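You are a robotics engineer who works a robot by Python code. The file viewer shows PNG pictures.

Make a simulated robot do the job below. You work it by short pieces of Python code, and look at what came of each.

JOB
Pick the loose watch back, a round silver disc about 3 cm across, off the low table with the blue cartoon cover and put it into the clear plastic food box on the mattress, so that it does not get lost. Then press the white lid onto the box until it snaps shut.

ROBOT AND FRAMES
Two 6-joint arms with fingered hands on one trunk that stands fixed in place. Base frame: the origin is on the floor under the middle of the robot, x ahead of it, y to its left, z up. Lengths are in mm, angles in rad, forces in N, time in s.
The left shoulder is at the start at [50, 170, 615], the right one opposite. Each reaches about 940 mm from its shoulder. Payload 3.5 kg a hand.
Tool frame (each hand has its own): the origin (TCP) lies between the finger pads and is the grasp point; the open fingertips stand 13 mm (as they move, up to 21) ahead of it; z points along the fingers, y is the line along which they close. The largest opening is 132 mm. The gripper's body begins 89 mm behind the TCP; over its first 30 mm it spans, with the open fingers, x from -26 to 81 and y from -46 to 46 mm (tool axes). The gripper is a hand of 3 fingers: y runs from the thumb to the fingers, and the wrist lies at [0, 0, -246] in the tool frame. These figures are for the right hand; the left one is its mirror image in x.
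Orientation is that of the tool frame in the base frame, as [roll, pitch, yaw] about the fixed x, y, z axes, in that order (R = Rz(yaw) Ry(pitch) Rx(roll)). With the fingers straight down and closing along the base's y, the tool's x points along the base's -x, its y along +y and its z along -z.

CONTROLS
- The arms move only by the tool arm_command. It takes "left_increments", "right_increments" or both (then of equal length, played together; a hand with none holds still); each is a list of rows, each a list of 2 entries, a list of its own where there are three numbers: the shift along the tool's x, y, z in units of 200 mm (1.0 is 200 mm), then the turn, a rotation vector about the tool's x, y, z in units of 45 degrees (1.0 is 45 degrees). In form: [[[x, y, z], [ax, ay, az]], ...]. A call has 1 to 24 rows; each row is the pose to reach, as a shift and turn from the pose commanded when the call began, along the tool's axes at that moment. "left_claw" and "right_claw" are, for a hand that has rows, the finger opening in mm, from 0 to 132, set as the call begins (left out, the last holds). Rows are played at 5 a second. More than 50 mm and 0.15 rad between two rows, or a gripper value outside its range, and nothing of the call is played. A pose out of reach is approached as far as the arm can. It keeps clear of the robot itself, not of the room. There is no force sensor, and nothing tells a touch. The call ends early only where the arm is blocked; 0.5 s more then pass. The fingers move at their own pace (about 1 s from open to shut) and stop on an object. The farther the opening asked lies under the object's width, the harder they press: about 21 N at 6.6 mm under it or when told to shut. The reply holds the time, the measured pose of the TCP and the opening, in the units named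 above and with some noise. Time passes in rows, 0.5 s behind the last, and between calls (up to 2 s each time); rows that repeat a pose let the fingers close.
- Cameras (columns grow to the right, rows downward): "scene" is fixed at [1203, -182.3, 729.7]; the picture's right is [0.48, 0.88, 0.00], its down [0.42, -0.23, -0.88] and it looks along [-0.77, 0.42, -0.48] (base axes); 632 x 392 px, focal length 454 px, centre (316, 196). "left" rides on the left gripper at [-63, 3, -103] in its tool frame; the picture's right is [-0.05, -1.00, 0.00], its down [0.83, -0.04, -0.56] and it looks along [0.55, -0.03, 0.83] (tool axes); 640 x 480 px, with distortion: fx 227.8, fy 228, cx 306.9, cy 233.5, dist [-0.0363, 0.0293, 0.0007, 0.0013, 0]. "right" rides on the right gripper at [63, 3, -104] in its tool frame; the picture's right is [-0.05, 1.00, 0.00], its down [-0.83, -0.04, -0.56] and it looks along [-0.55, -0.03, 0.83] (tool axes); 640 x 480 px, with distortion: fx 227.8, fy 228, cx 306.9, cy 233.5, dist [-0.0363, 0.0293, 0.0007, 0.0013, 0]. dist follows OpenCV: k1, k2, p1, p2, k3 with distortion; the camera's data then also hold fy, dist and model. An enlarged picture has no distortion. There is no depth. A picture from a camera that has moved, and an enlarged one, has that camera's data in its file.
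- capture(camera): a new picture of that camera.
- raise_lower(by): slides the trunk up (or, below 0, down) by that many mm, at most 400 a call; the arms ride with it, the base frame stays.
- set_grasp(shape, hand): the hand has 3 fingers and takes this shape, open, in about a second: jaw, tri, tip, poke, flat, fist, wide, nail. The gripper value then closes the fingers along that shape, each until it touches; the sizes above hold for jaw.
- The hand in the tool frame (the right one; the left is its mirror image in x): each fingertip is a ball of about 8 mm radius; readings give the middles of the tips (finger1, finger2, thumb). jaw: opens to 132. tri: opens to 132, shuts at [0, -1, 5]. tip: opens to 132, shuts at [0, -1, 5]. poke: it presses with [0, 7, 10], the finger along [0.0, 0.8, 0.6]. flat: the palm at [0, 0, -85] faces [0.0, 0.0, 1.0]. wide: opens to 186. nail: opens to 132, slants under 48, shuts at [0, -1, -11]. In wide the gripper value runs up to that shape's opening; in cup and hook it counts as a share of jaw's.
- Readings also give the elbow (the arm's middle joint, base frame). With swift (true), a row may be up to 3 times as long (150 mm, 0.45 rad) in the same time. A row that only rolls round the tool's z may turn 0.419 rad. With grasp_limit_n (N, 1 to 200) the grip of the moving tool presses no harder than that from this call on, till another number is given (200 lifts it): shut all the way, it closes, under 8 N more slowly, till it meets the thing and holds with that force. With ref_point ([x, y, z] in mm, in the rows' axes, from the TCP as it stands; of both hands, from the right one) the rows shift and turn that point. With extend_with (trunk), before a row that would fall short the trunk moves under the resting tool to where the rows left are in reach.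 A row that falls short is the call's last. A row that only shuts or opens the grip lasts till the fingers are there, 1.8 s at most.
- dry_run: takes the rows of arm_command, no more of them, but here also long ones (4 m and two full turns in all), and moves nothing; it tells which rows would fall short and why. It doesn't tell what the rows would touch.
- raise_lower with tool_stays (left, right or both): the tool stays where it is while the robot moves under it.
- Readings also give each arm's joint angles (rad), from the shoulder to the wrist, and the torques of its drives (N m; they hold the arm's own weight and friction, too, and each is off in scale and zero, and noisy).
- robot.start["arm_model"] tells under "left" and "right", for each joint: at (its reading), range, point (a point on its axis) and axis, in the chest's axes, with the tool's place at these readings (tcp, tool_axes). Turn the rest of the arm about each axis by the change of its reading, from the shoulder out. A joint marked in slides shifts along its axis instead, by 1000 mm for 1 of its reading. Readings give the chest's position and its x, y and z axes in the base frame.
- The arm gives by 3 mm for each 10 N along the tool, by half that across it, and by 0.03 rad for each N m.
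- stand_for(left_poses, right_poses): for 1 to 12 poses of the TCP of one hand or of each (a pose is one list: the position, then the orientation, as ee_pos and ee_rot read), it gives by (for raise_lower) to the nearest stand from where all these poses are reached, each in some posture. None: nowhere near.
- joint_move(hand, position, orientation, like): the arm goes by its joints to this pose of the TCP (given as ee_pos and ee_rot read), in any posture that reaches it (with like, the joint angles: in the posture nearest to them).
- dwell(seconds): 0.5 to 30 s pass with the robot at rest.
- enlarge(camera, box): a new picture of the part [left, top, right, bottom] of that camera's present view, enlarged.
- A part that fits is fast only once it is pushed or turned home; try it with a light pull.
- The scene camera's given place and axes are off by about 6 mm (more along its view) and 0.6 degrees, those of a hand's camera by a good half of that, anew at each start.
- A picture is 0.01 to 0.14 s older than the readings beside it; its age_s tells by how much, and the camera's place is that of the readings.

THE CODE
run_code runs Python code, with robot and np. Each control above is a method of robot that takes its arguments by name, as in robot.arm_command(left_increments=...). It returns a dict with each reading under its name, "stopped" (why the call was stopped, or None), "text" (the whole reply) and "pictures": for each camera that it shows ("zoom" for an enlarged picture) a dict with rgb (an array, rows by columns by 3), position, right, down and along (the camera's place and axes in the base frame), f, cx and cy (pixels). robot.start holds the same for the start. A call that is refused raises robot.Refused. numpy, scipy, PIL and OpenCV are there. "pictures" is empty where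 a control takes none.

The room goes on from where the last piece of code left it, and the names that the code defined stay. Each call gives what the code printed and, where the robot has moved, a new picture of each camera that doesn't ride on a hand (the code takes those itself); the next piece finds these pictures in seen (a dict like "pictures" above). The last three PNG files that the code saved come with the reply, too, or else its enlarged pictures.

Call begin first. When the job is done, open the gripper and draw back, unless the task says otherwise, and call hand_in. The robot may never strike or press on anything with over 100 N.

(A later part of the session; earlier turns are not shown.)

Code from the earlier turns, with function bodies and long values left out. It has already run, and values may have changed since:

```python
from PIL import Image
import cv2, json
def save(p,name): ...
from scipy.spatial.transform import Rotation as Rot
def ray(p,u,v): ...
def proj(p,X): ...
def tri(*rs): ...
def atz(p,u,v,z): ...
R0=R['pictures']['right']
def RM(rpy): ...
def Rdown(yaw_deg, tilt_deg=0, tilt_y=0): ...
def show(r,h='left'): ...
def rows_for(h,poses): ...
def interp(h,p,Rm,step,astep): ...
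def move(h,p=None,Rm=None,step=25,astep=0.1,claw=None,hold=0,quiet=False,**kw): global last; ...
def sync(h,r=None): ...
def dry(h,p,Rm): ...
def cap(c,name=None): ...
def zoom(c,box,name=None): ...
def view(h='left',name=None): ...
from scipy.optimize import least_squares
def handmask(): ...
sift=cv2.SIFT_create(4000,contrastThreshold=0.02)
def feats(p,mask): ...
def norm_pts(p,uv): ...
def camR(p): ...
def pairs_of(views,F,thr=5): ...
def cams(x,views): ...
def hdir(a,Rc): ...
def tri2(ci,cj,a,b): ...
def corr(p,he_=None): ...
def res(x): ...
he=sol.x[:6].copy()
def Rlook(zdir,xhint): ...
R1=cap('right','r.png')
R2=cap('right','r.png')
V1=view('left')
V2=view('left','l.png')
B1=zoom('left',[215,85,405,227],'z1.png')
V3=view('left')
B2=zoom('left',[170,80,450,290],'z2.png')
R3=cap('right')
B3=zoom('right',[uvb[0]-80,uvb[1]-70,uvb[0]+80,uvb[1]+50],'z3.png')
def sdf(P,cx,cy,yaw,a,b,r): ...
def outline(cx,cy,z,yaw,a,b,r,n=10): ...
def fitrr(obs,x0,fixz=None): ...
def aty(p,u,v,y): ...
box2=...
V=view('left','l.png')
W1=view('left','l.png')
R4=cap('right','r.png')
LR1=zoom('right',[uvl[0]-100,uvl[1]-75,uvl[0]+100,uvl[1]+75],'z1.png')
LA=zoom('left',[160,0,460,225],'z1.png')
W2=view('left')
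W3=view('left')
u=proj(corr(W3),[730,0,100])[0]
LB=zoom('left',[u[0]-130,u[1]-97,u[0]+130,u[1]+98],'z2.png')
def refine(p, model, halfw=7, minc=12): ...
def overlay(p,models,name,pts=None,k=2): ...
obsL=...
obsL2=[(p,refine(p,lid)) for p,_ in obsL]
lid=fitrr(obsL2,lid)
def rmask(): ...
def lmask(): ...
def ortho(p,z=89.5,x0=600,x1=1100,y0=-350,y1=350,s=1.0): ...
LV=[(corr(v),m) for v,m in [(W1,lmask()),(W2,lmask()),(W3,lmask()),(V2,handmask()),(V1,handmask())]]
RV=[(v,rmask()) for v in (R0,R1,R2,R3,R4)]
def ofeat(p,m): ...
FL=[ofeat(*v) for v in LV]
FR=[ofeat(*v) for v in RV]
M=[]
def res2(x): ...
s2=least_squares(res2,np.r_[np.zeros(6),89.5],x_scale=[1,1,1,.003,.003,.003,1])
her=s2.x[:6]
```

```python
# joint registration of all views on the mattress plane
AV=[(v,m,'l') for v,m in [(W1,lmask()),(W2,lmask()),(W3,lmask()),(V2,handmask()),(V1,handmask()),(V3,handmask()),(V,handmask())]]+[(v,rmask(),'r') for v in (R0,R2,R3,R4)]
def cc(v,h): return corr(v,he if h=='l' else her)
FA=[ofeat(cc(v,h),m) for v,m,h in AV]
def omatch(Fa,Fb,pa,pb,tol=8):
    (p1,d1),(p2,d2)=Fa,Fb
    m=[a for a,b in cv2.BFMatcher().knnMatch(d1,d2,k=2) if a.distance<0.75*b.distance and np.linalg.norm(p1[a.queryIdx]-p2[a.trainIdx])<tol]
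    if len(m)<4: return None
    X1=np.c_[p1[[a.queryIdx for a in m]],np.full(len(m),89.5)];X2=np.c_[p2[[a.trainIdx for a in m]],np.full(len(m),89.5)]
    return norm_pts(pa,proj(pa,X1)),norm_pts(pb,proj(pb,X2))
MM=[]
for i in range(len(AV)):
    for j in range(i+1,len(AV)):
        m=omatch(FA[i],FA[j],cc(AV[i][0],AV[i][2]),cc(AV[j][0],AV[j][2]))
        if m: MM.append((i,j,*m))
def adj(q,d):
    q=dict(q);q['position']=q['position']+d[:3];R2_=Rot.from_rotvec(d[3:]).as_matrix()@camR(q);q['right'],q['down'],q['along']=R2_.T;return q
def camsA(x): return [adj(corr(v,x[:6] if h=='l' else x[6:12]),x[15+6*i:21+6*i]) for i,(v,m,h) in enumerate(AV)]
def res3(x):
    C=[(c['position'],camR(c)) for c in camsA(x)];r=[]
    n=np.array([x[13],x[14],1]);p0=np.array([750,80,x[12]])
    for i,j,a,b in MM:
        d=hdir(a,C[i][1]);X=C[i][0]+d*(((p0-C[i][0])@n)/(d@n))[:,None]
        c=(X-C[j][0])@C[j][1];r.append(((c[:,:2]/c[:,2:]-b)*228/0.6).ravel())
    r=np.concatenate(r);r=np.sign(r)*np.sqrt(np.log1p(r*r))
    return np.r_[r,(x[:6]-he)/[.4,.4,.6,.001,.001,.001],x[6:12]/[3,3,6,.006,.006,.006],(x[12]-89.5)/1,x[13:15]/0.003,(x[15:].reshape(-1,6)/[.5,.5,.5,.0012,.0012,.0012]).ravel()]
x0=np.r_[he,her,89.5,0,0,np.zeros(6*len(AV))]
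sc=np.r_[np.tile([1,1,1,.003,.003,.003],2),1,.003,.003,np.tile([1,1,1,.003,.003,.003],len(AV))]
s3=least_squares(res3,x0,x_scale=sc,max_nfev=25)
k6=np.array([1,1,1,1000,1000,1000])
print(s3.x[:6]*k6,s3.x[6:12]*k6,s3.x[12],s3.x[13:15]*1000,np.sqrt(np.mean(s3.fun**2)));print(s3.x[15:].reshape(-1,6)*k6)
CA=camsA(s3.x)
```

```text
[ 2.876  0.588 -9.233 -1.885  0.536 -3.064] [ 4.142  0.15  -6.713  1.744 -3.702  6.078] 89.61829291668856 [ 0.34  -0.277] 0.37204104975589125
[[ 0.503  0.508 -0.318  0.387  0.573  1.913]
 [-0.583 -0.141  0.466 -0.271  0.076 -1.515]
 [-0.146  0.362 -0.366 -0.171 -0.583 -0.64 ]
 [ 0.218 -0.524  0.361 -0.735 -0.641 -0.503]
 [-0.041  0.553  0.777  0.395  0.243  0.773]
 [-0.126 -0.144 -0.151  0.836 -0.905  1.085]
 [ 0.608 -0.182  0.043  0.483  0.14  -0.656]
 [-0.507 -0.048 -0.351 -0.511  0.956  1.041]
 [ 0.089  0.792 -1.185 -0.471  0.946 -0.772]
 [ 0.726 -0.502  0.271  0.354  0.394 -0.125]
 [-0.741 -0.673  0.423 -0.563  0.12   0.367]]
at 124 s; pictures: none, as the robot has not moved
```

```python
he=s3.x[:6].copy();her=s3.x[6:12].copy()
def like(zm,c):  # zoom picture with the registered camera pose c
    q=dict(zm)
    for k in('position','right','down','along'): q[k]=c[k]
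    return q
def lidpts(x,ring=None):
    cx,cy,cz,rx,ry,yaw,a,b,r,h=x[:10]   # cz: skirt bottom
    rings=[(0,0),(h,0),(h+1.5,1.2),(h+2.2,3)] if ring is None else [ring]
    Pn=np.vstack([outline(0,0,z,0,a-i,b-i,r-i,n=6) for z,i in rings])
    return Pn@Rot.from_euler('xyz',[rx,ry,yaw]).as_matrix().T+[cx,cy,cz]
def hull(p,X): return cv2.convexHull(proj(p,X).astype(np.float32))[:,0].astype(float)
def hdist(Hh,pts):
    e=np.roll(Hh,-1,0)-Hh;L_=np.linalg.norm(e,axis=1);k=L_>1e-3;n=np.c_[e[:,1],-e[:,0]][k]/L_[k,None];Hh=Hh[k]
    if ((Hh.mean(0)-Hh[0])@n[0])>0:n=-n
    return (np.array(pts,float)@n.T-(Hh*n).sum(1)).max(1)
def edgepts(p,Hh,halfw=6,minc=12,sp=10):
    from scipy.ndimage import map_coordinates
    im=cv2.GaussianBlur(p['rgb'].astype(np.float32),(0,0),0.8);out=[]
    Hc=np.vstack([Hh,Hh[:1]]);L_=np.r_[0,np.cumsum(np.linalg.norm(np.diff(Hc,axis=0),axis=1))];t=np.arange(0,L_[-1],sp)
    uv=np.c_[np.interp(t,L_,Hc[:,0]),np.interp(t,L_,Hc[:,1])]
    for i in range(len(uv)):
        tt=uv[(i+1)%len(uv)]-uv[i-1];n=np.array([tt[1],-tt[0]])/np.linalg.norm(tt)
        s=np.arange(-halfw,halfw+.01,.25);q=uv[i]+s[:,None]*n
        if q.min()<1 or q[:,0].max()>im.shape[1]-2 or q[:,1].max()>im.shape[0]-2: continue
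        pr=np.stack([map_coordinates(im[...,c],[q[:,1]-.5,q[:,0]-.5],order=1) for c in range(3)],1)
        g=np.linalg.norm(pr[4:]-pr[:-4],axis=1);k=g.argmax()
        if g[k]>minc and 0<k<len(g)-1: out.append(q[k+2])
    return out
def draw(p,polys,name,pts=(),k=2):
    im=cv2.resize(p['rgb'],None,fx=k,fy=k,interpolation=cv2.INTER_CUBIC)
    for uv,col in polys: cv2.polylines(im,[np.round((uv*k-.5)*8).astype(np.int32)],True,col,1,cv2.LINE_AA,3)
    for u in pts: cv2.circle(im,(int(u[0]*k),int(u[1]*k)),2,(255,255,0),-1)
    Image.fromarray(im).save(name)
pa,pb,pc=like(LA,CA[0]),like(LB,CA[2]),like(LR1,CA[10])
ptsC=[(125,240),(127,290),(150,207),(175,196),(280,173),(400,150),(450,153),(490,185),(514,220),(513,255),(490,281),(400,303),(300,327),(200,348),(170,346)]
ob=[(pa,obsL2[0][1]),(pb,obsL2[1][1]),(pc,ptsC)]
def fitlid(ob,x0,free=range(10)):
    free=list(free)
    def f(y):
        x=x0.copy();x[free]=y
        return np.concatenate([hdist(hull(p,lidpts(x)),pts)*np.linalg.norm(p['position']-x[:3])/p['f']/0.4 for p,pts in ob if len(pts)])
    s=least_squares(f,x0[free],loss='cauchy',x_scale=np.array([1,1,1,.01,.01,.01,1,1,1,1])[free],diff_step=None,jac=lambda y:np.stack([(f(y+d)-f(y-d))/(2*np.abs(d).sum()) for d in np.diag(np.array([.1,.1,.1,.001,.001,.001,.1,.1,.1,.1])[free])],1))
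    x=x0.copy();x[free]=s.x;print(x[:3],np.degrees(x[3:6]),x[6:],'med',np.median(abs(s.fun))*.4);return x
xl=fitlid(ob,np.array([730,0,92,0,-.04,.015,85,48.5,30,15.]))
ob=[(p,edgepts(p,hull(p,lidpts(xl)),halfw=4,minc=10)) for p in (pa,pb,pc)]
xl=fitlid(ob,xl)
draw(pc,[(hull(pc,lidpts(xl)),(255,0,0)),(proj(pc,outline(*box2)),(0,255,255))],'z2.png',ob[2][1])
draw(pa,[(hull(pa,lidpts(xl)),(255,0,0))],'z1.png',ob[0][1])
```

```text
[729.37    0.257  91.093] [-1.121 -3.544  0.118] [84.041 48.483 28.948 19.5  ] med 0.15715154626598402
[729.611   0.409  91.442] [-1.04  -3.777  0.102] [84.318 48.737 28.942 17.756] med 0.19638991096155556
at 124 s; pictures: z2.png, z1.png
```

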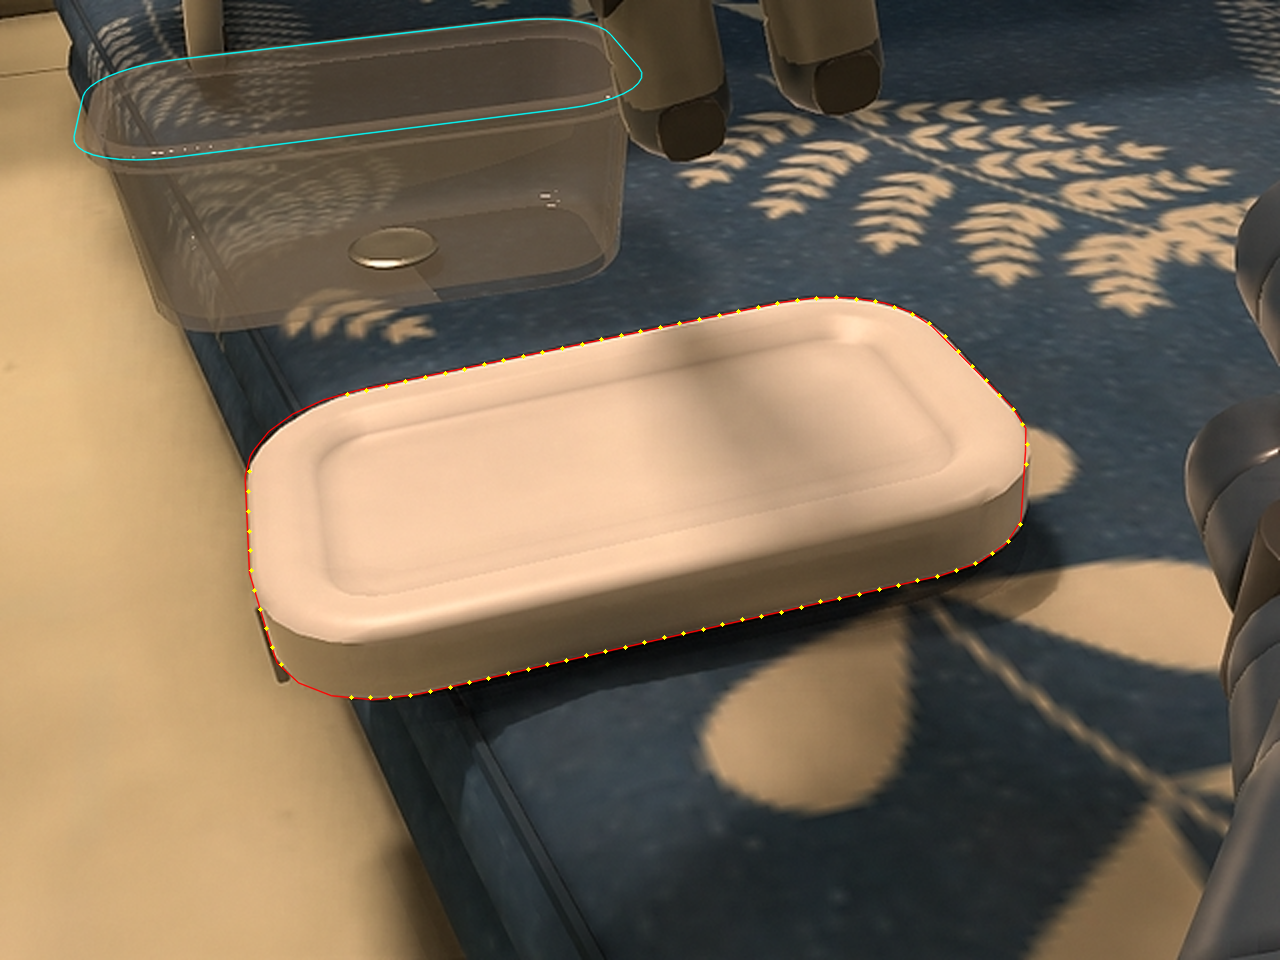

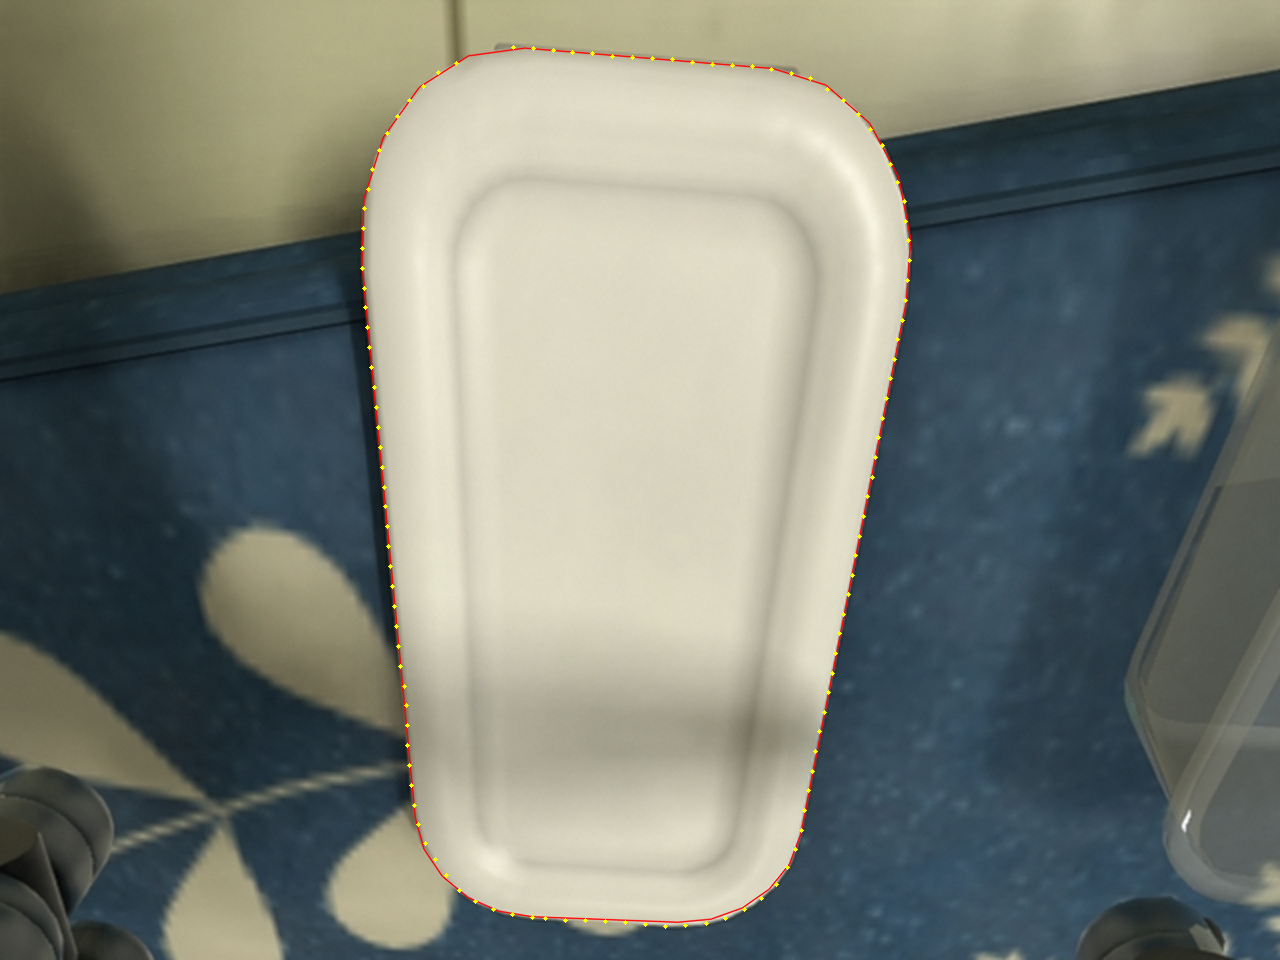

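```python
BV=[]
def zbox(c,q,X,m=18):
    uv=proj(q,X);lo=uv.min(0)-m;hi=uv.max(0)+m;ce=(lo+hi)/2;w=max(hi[0]-lo[0],(hi[1]-lo[1])*4/3);w=4*np.ceil(w/4)
    W_,H_=(632,392) if c=='scene' else (640,480)
    h_=w*H_/W_
    l=np.clip(ce[0]-w/2,0,W_-w);t=np.clip(ce[1]-h_/2,0,H_-h_)
    return zoom(c,[l,t,l+w,t+h_])
BX=np.vstack([outline(*box2),outline(689,161,90,0,70,36,20)])
for p,Rm in [([690,130,270],Rdown(90,0)),([740,160,260],Rdown(0,0)),([735,130,250],Rdown(0,15))]:
    r=move('left',p,Rm,step=25,astep=0.12,hold=3)
    v=view('left');BV.append((v,zbox('left',corr(v),BX)))
for i,(v,z) in enumerate(BV): save(z,f'b{i}.png')
R5=cap('right');RB=zbox('right',corr(R5,her),BX,8)
for w in (112,97,90):
    r=move('left',claw=w,hold=4,quiet=True,grasp_limit_n=200);print(w,r['left_grip_width'],r['left_fingertips'])
```

```text
left t 125.8 pos [690.7 130.1 272. ] err [0.7 0.1 2. ] roterr [-0.003 -0.006 -0.001] w 131.4 stop None
   q [-0.061, 1.573, 0.0, 0.222, 0.002, -1.567, 0.061] tau [0.11, 13.55, -0.54, -0.34, -0.05, 0.03, -0.12] chest [0.8, 0.3, 517.4]
left t 129.3 pos [740.8 161.1 260.9] err [0.8 1.1 0.9] roterr [0.    0.001 0.001] w 131.4 stop None
   q [-0.014, 1.557, 0.0, 0.271, -0.002, -1.559, -1.555] tau [0.02, 15.53, -0.13, -0.76, -0.04, 0.02, -0.09] chest [0.8, 0.3, 517.4]
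left t 130.6 pos [735.6 128.9 252.5] err [ 0.6 -1.1  2.5] roterr [ 0.003 -0.     0.003] w 131.4 stop None
   q [-0.065, 1.527, 0.0, 0.204, -0.019, -1.265, -1.499] tau [0.25, 13.77, -0.26, -1.81, 0.06, 0.28, -0.21] chest [0.8, 0.3, 517.4]
112 111.1 [[-12.1, 64.4, 5.0], [11.9, 63.7, 4.7], [-0.1, -65.7, 4.2]]
97 96.5 [[-12.3, 56.0, 5.8], [11.7, 56.1, 6.0], [0.6, -56.7, 4.8]]
90 88.5 [[-13.0, 53.5, 4.6], [10.8, 52.0, 5.2], [-0.1, -53.7, 4.8]]
at 136 s; pictures: scene, b0.png, b1.png, b2.png
```

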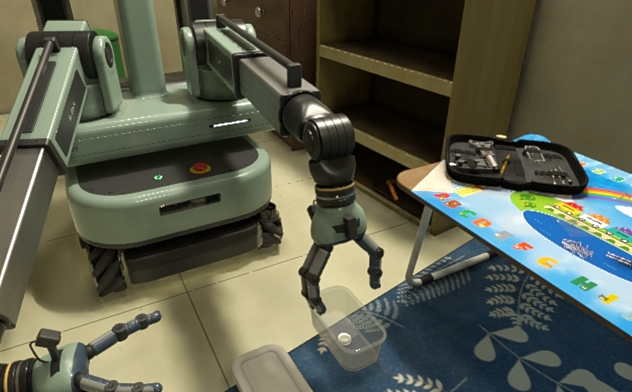

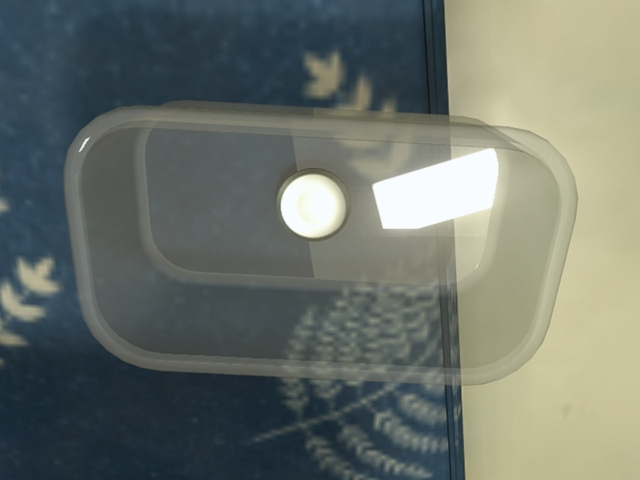

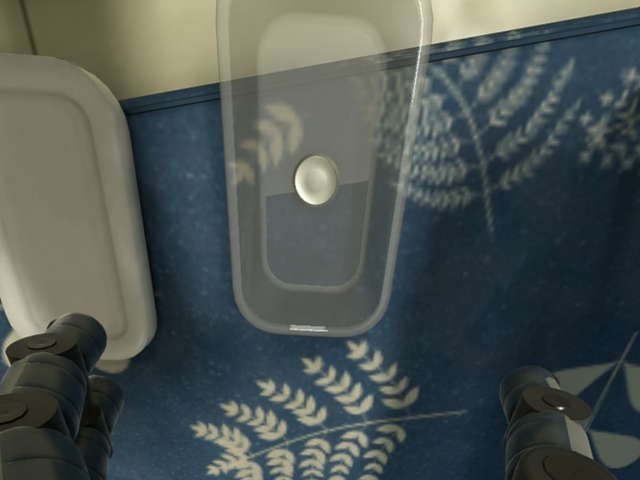

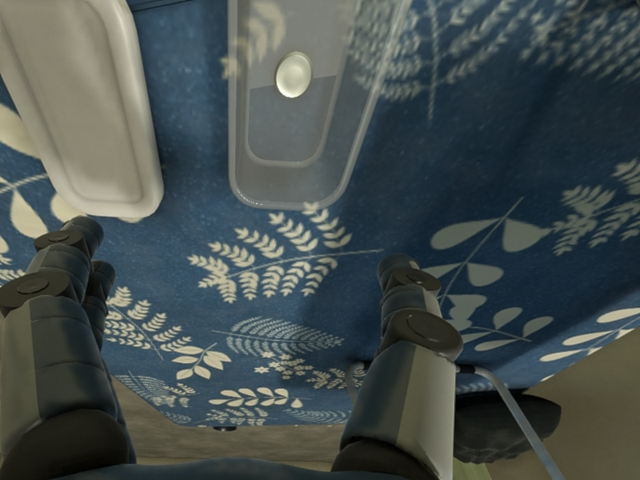

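```python
r=move('left',[655,160,240],Rdown(0,0),step=25,astep=0.12,hold=3,claw=132)
v=view('left');BV.append((v,zbox('left',corr(v),BX)));save(BV[-1][1],'b3.png')
REF=[(CA[i],ofeat(CA[i],AV[i][1])) for i in range(len(AV))]
ZM=s3.x[12]
def register(q,mask,sp=.7,sr=.0015,tol=8):
    Fq=ofeat(q,mask);A_=[];X_=[]
    for c,Fc in REF:
        m=omatch(Fq,Fc,q,c,tol)
        if m:
            d=hdir(m[1],camR(c));X_.append(c['position']+d*((ZM-c['position'][2])/d[:,2])[:,None]);A_.append(m[0])
    A_=np.vstack(A_);X_=np.vstack(X_)
    def f(d):
        c=adj(q,d);cc_=(X_-c['position'])@camR(c);r=((cc_[:,:2]/cc_[:,2:]-A_)*q['f']/0.8).ravel()
        return np.r_[np.sign(r)*np.sqrt(np.log1p(r*r)),d[:3]/sp,d[3:]/sr]
    s=least_squares(f,np.zeros(6),x_scale=[1,1,1,.003,.003,.003]);print('reg',len(A_),s.x*k6,np.sqrt(np.mean(s.fun**2)))
    return adj(q,s.x)
BC=[like(z,register(corr(v),lmask())) for v,z in BV]
R5c=register(corr(R5,her),rmask())
BC+=[like(RB,R5c),like(B1,CA[3]),like(B2,CA[5]),like(B3,CA[9])]
def boxpts(x):
    cx,cy,zt,yaw,a,b,r,hf,a2,b2=x
    return np.vstack([outline(cx,cy,zt,yaw,a-2,b-2,r-2,n=6),outline(cx,cy,zt-1.5,yaw,a,b,r,n=6),outline(cx,cy,zt-hf,yaw,a,b,r,n=6),outline(cx,cy,ZM+3,yaw,a2,b2,20,n=6),outline(cx,cy,ZM,yaw,a2-3,b2-3,17,n=6)])
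xb=np.array([689,161,148,0,82,46,27,5,72,37.])
def fitbox(ob,x0):
    st=np.array([.1,.1,.1,.001,.1,.1,.1,.1,.1,.1])
    def f(x): return np.concatenate([hdist(hull(p,boxpts(x)),pts)*np.linalg.norm(p['position']-x[:3])/p['f']/0.4 for p,pts in ob if len(pts)])
    s=least_squares(f,x0,loss='cauchy',x_scale=st,jac=lambda y:np.stack([(f(y+d)-f(y-d))/(2*d.sum()) for d in np.diag(st)],1))
    print(s.x,np.degrees(s.x[3]),np.median(abs(s.fun))*.4);return s.x
for hw in (8,5,3):
    obb=[(p,edgepts(p,hull(p,boxpts(xb)),halfw=hw,minc=5)) for p in BC]
    xb=fitbox(obb,xb)
for i,n in ((0,'z1.png'),(3,'z2.png'),(4,'z3.png')): draw(BC[i],[(hull(BC[i],boxpts(xb)),(255,0,0))],n,obb[i][1])
```

```text
left t 137.3 pos [657.1 160.  240.2] err [2.1 0.  0.2] roterr [-0.003  0.002  0.003] w 130.4 stop None
   q [-0.016, 1.52, 0.0, 0.188, 0.002, -1.522, -1.553] tau [0.09, 13.21, -0.2, -1.03, -0.05, -0.07, -0.14] chest [0.8, 0.3, 517.4]
reg 1254 [ 0.086 -0.343  0.647 -0.717 -0.851  0.797] 0.2955498346467051
reg 1523 [ 0.34  -1.315  0.689 -3.257 -0.33   0.465] 0.29379320418483673
reg 1478 [-0.061 -0.64   0.181 -1.364 -1.295  0.721] 0.3365580606345575
reg 1238 [ 0.29   0.222  0.99  -1.065 -1.075 -0.066] 0.29143193201828593
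reg 1409 [-0.613 -0.68   0.454 -0.504  0.107  0.642] 0.2765674191957607
[688.906 160.82  149.051   0.001  81.832  45.405  25.885   5.911  70.342
  36.972] 0.061338358920543304 0.30823067998788284
[688.894 160.798 149.107   0.001  81.824  45.347  25.705   6.307  69.727
  38.078] 0.04713466030269645 0.24621074318876862
[688.857 160.804 149.105   0.001  81.778  45.339  25.544   6.274  69.564
  38.296] 0.04262431006809503 0.18807186362520611
at 137 s; pictures: scene, z1.png, z2.png, z3.png
```

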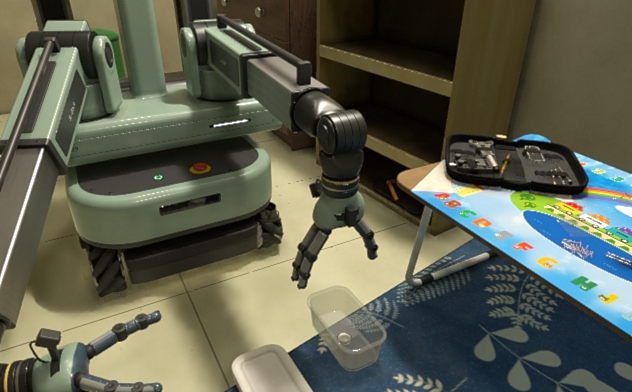

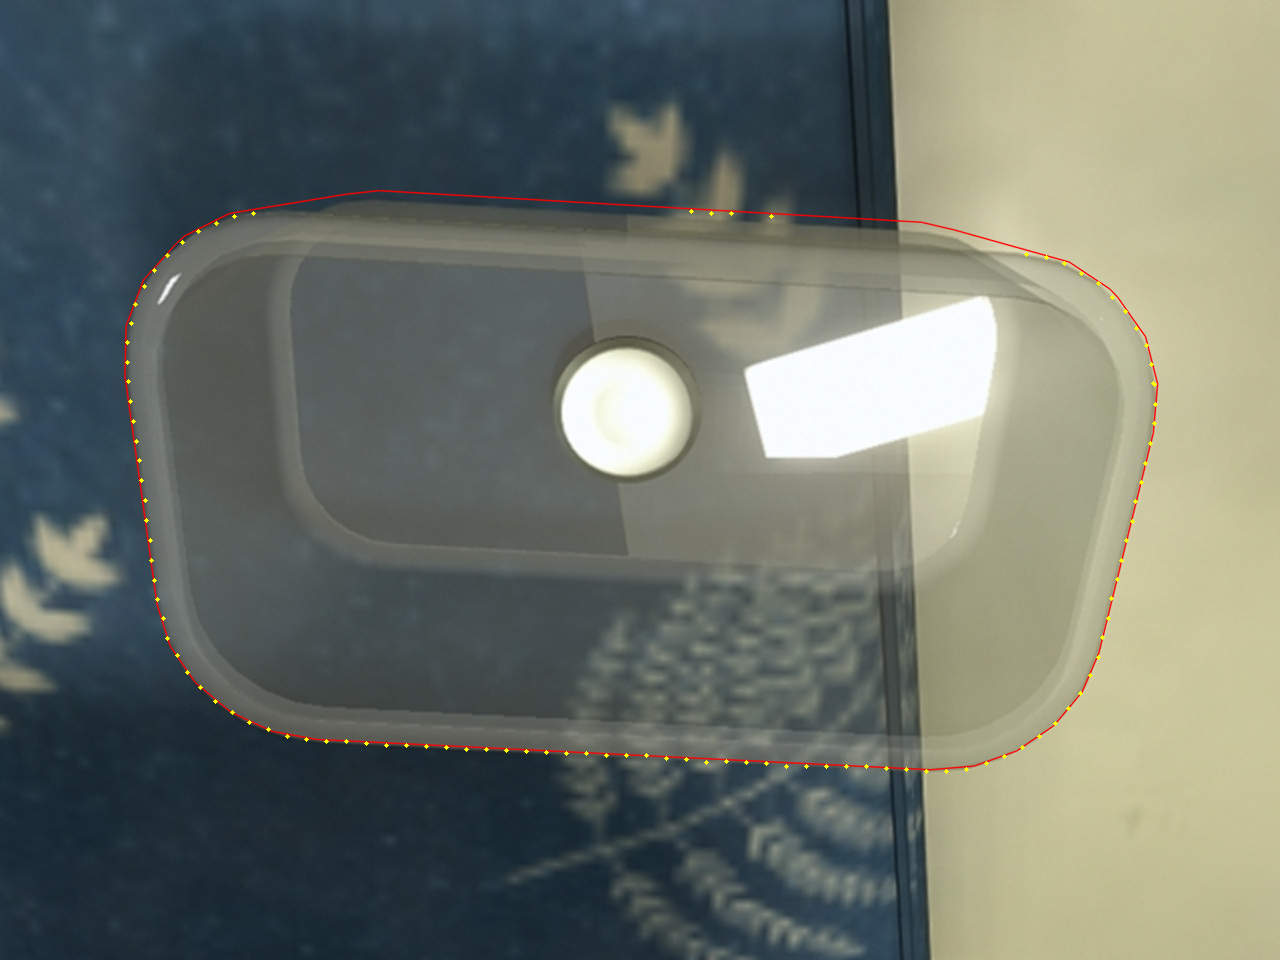

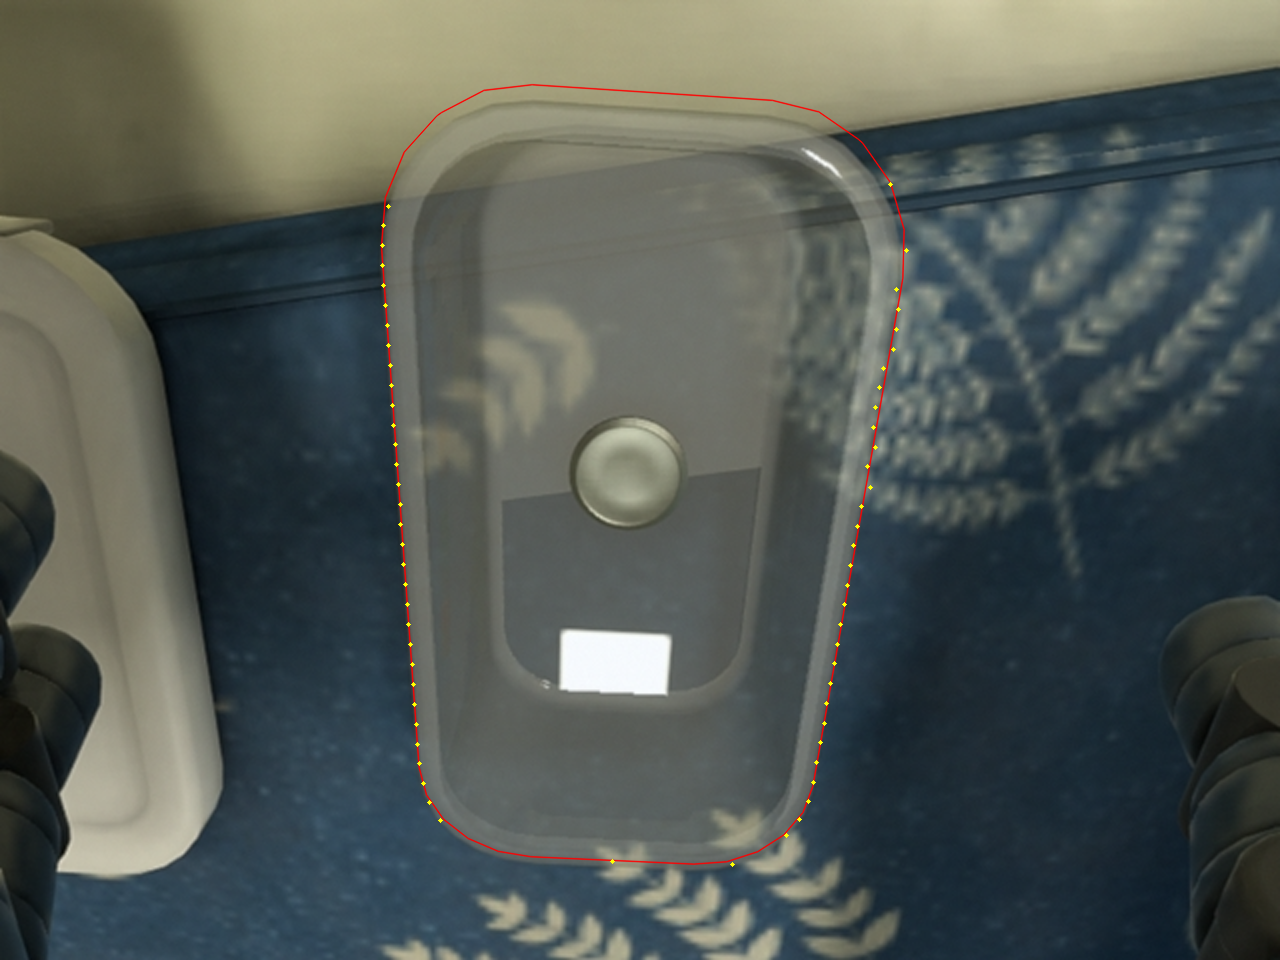

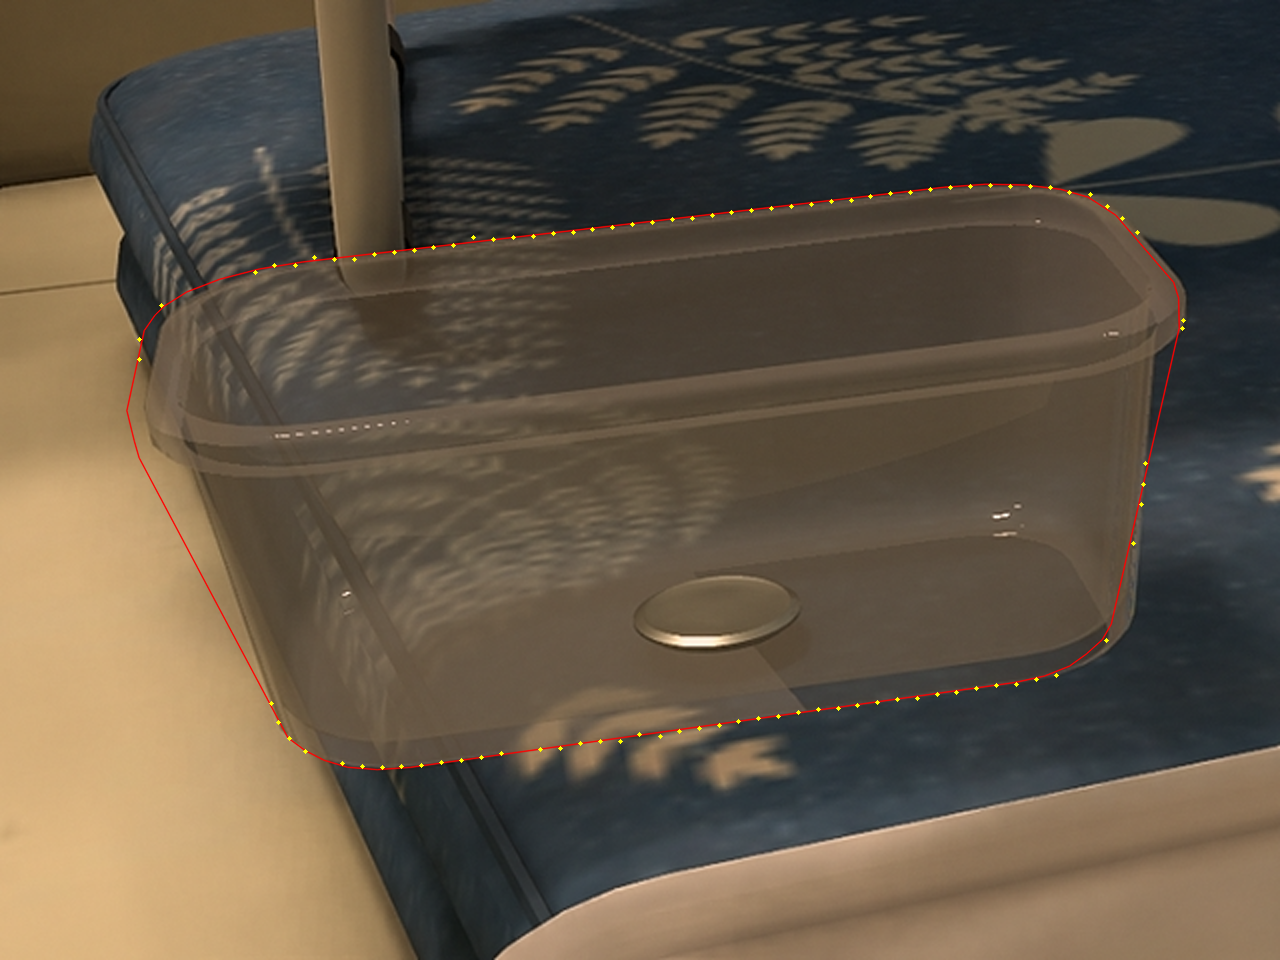

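```python
def boxpts(x):
    cx,cy,zt,yaw,a,b,r,hf,a2,b2,rx,ry=x
    H_=59.5
    Pn=np.vstack([outline(0,0,0,0,a-2,b-2,r-2,n=6),outline(0,0,-1.5,0,a,b,r,n=6),outline(0,0,-hf,0,a,b,r,n=6),outline(0,0,-H_+3,0,a2,b2,20,n=6),outline(0,0,-H_,0,a2-3,b2-3,17,n=6)])
    return Pn@Rot.from_euler('xyz',[rx,ry,yaw]).as_matrix().T+[cx,cy,zt]
def fitbox(ob,x0):
    st=np.array([.1,.1,.1,.001,.1,.1,.1,.1,.1,.1,.001,.001])
    def f(x): return np.concatenate([hdist(hull(p,boxpts(x)),pts)*np.linalg.norm(p['position']-x[:3])/p['f']/0.6 for p,pts in ob if len(pts)])
    s=least_squares(f,x0,loss='soft_l1',x_scale=st,jac=lambda y:np.stack([(f(y+d)-f(y-d))/(2*d.sum()) for d in np.diag(st)],1))
    print(s.x,np.degrees(s.x[[10,11,3]]),np.median(abs(s.fun))*.6);return s.x
man={3:[(u/2,v/2) for u,v in [(530,100),(600,103),(680,108),(760,114),(470,113),(830,132)]]*4,4:[(u/2,v/2) for u,v in [(144,400),(150,370),(158,335),(152,445)]]*4}
xb2=fitbox([(p,list(pts)+man.get(i,[])) for i,(p,pts) in enumerate(obb)],np.r_[xb,0,0])
for hw in (5,3):
    obb=[(p,edgepts(p,hull(p,boxpts(xb2)),halfw=hw,minc=4)) for p in BC]
    xb2=fitbox(obb,xb2)
for i,n in ((0,'z1.png'),(3,'z2.png'),(4,'z3.png')): draw(BC[i],[(hull(BC[i],boxpts(xb2)),(255,0,0))],n,obb[i][1])
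```

```text
[689.367 160.669 149.209   0.003  81.442  45.344  25.194   2.761  69.886
  38.311   0.002   0.006] [0.119 0.359 0.169] 0.2973267141403504
[689.394 160.647 149.214   0.003  81.579  45.378  25.561   1.692  69.85
  38.277   0.003   0.006] [0.174 0.34  0.173] 0.36728303075287905
[689.071 160.761 149.138   0.002  81.82   45.362  25.748   4.822  69.834
  38.288   0.      0.003] [0.021 0.149 0.12 ] 0.21219200013253553
at 137 s; pictures: z1.png, z2.png, z3.png
```

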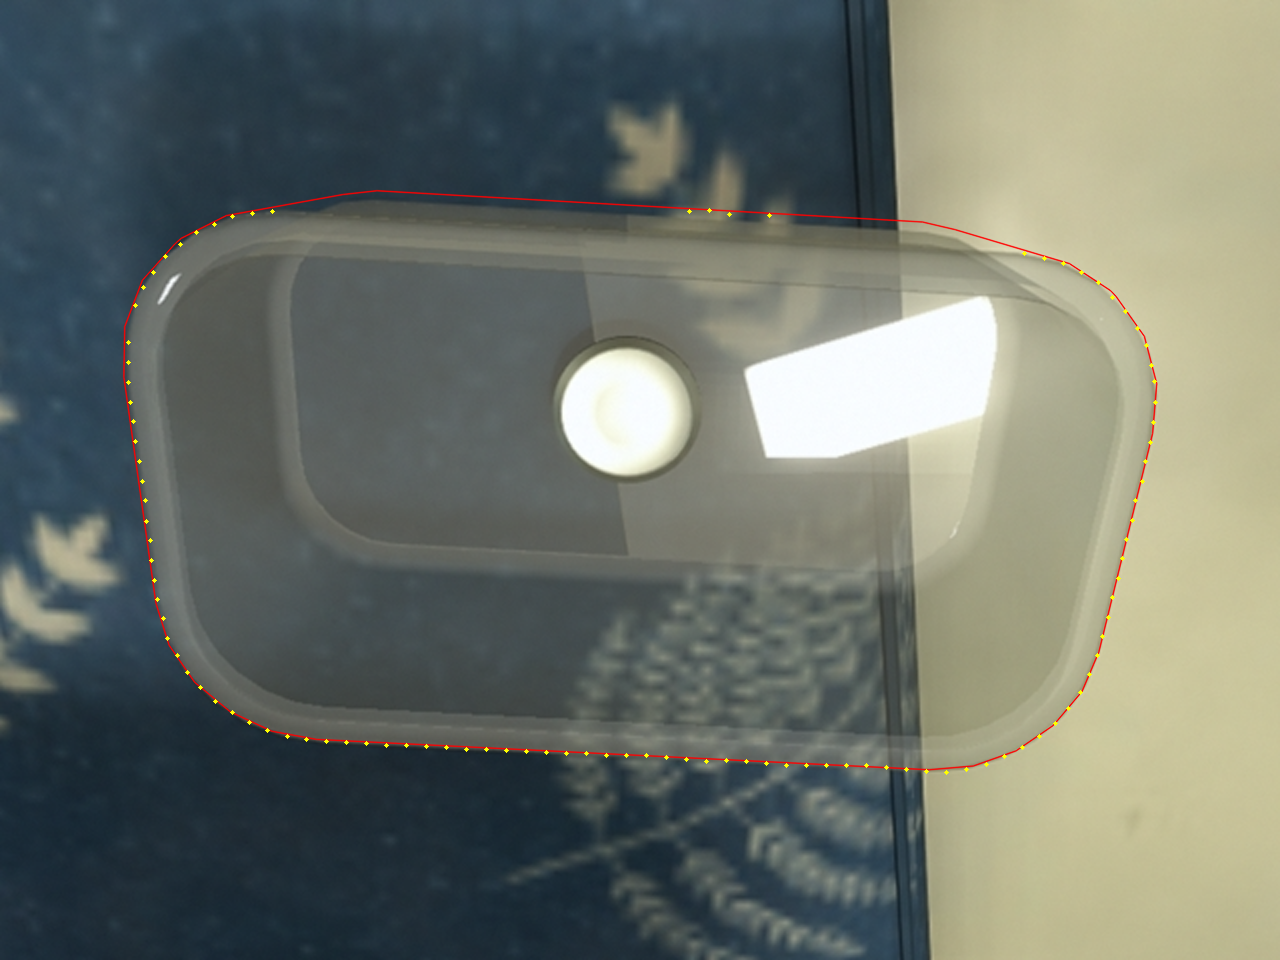

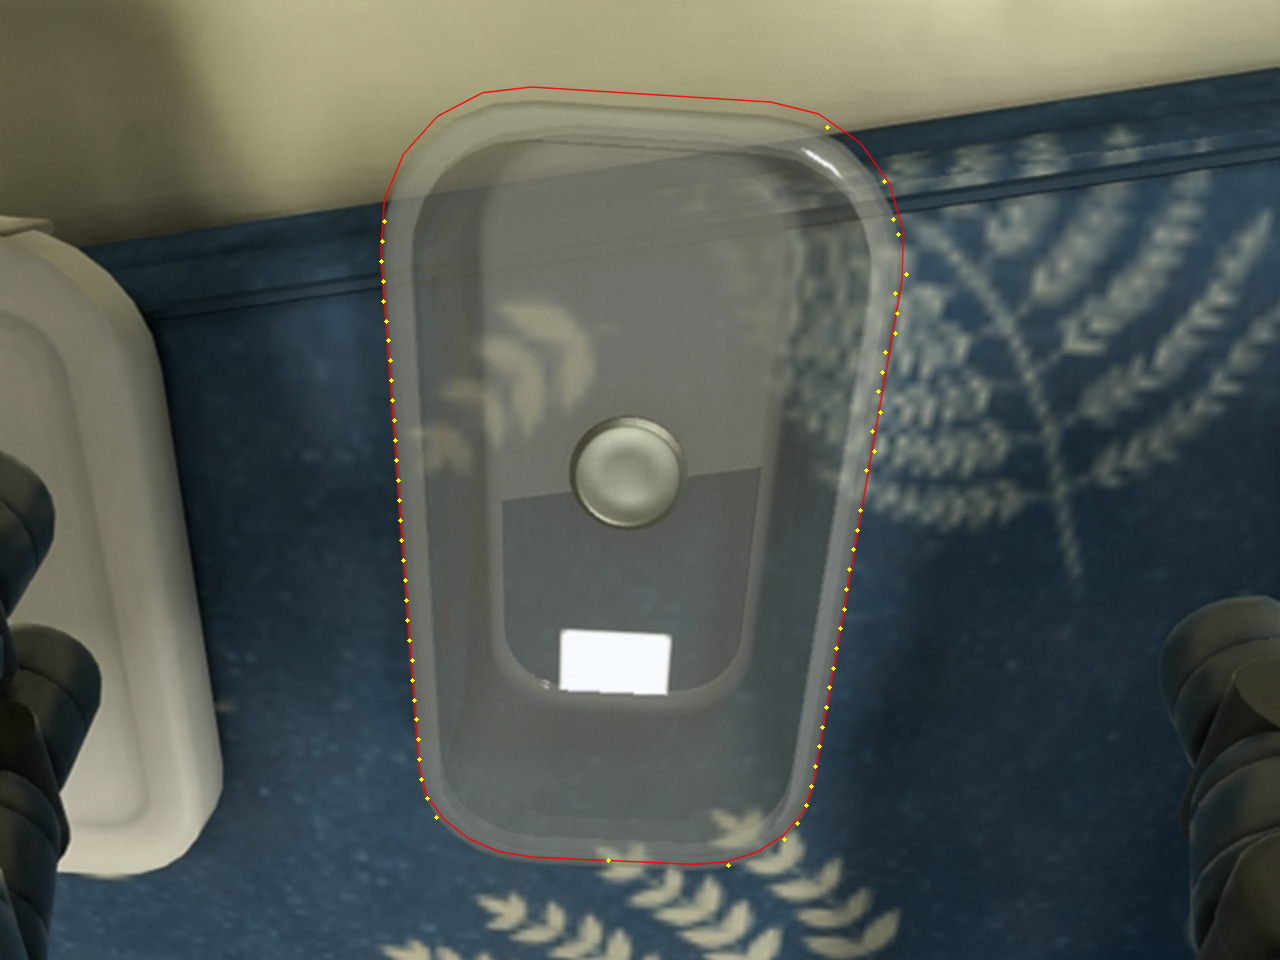

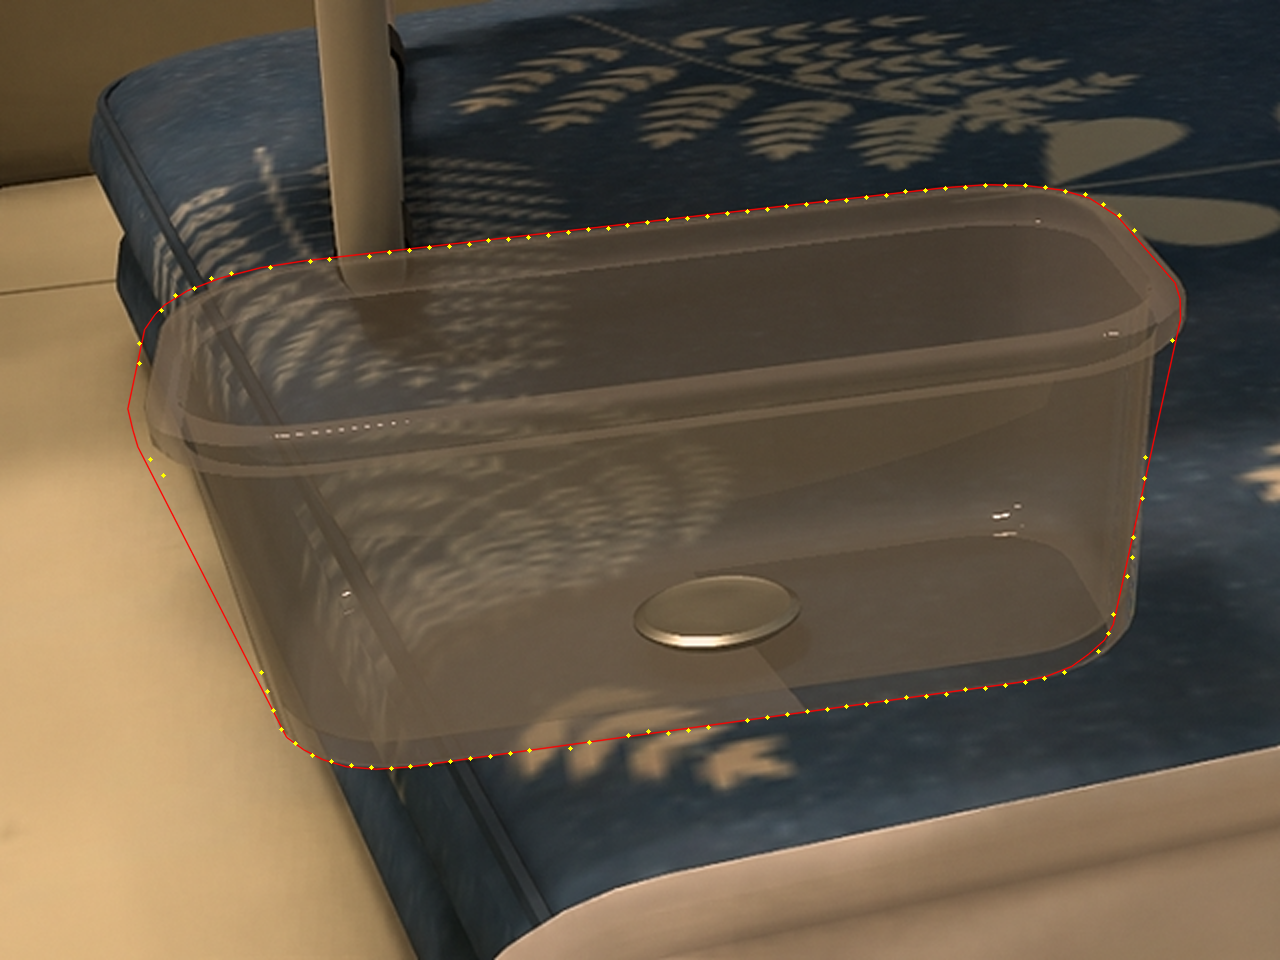

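```python
def zoff(z,full):
    im,u,v=ortho(full,ZM,600,850,50,280,0.5);iz,_,_=ortho(z,ZM,600,850,50,280,0.5)
    k1,d1=sift.detectAndCompute(cv2.cvtColor(cv2.GaussianBlur(iz,(0,0),1),cv2.COLOR_RGB2GRAY),None);k2,d2=sift.detectAndCompute(cv2.cvtColor(im,cv2.COLOR_RGB2GRAY),None)
    m=[a for a,b in cv2.BFMatcher().knnMatch(d1,d2,k=2) if a.distance<.75*b.distance]
    D=np.array([np.subtract(k1[a.queryIdx].pt,k2[a.trainIdx].pt) for a in m])*.5;D=D[np.linalg.norm(D,axis=1)<6]
    return len(D),np.median(D,0)
fulls=[v for v,z in BV]+[R5,V2,V3,R3]
for z,fu in zip(BC,fulls): print(zoff(z,like(fu,z)),z['position'],z['f'],z['cx'],z['cy'],z.get('fy'))
print('disc',atz(BC[0],627/2,409/2,94),atz(BC[1],316,180,94),atz(BC[2],294,75,94),atz(BC[3],628/2,472/2,94),atz(BC[4],717/2,611/2,94))
tiles=[ortho(z,147.5,590,790,100,220,0.25)[0] for z in (BC[0],BC[3],BC[1],BC[5])]
for t in tiles:
    o=(outline(xb2[0],xb2[1],0,xb2[3],*xb2[4:7])[:,:2]-[590,100])*4
    cv2.polylines(t,[np.round(o*8).astype(np.int32)],True,(255,0,0),1,cv2.LINE_AA,3)
Image.fromarray(np.vstack([np.hstack(tiles[:2]),np.hstack(tiles[2:])])).save('z1.png')
```

```text
(122, array([-0.534,  0.47 ])) [691.016  63.085 382.245] 750.5 323.8 408.6 None
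(253, array([0.163, 0.277])) [673.365 159.568 371.014] 391.9 317.3 405.2 None
(203, array([0.107, 0.107])) [641.743 128.859 340.583] 272.6 250.3 280.3 None
(236, array([0.316, 0.361])) [589.714 159.659 350.496] 554.0 323.2 353.6 None
(14, array([ 0.926, -1.533])) [ 667.274 -270.161  280.728] 1334.9 485.7 535.3 None
(97, array([-0.453,  0.424])) [693.51   92.8   382.177] 758.2 310.5 501.0 None
(106, array([-0.286,  0.304])) [694.869  92.994 300.374] 514.6 313.7 351.0 None
(80, array([ 0.33 , -1.212])) [ 650.57  -180.038  309.365] 903.4 308.1 350.2 None
disc [691.573 159.846  94.   ] [692.241 159.97   94.   ] [691.917 160.311  94.   ] [692.586 159.885  94.   ] [693.295 160.557  94.   ]
at 137 s; pictures: z1.png
```

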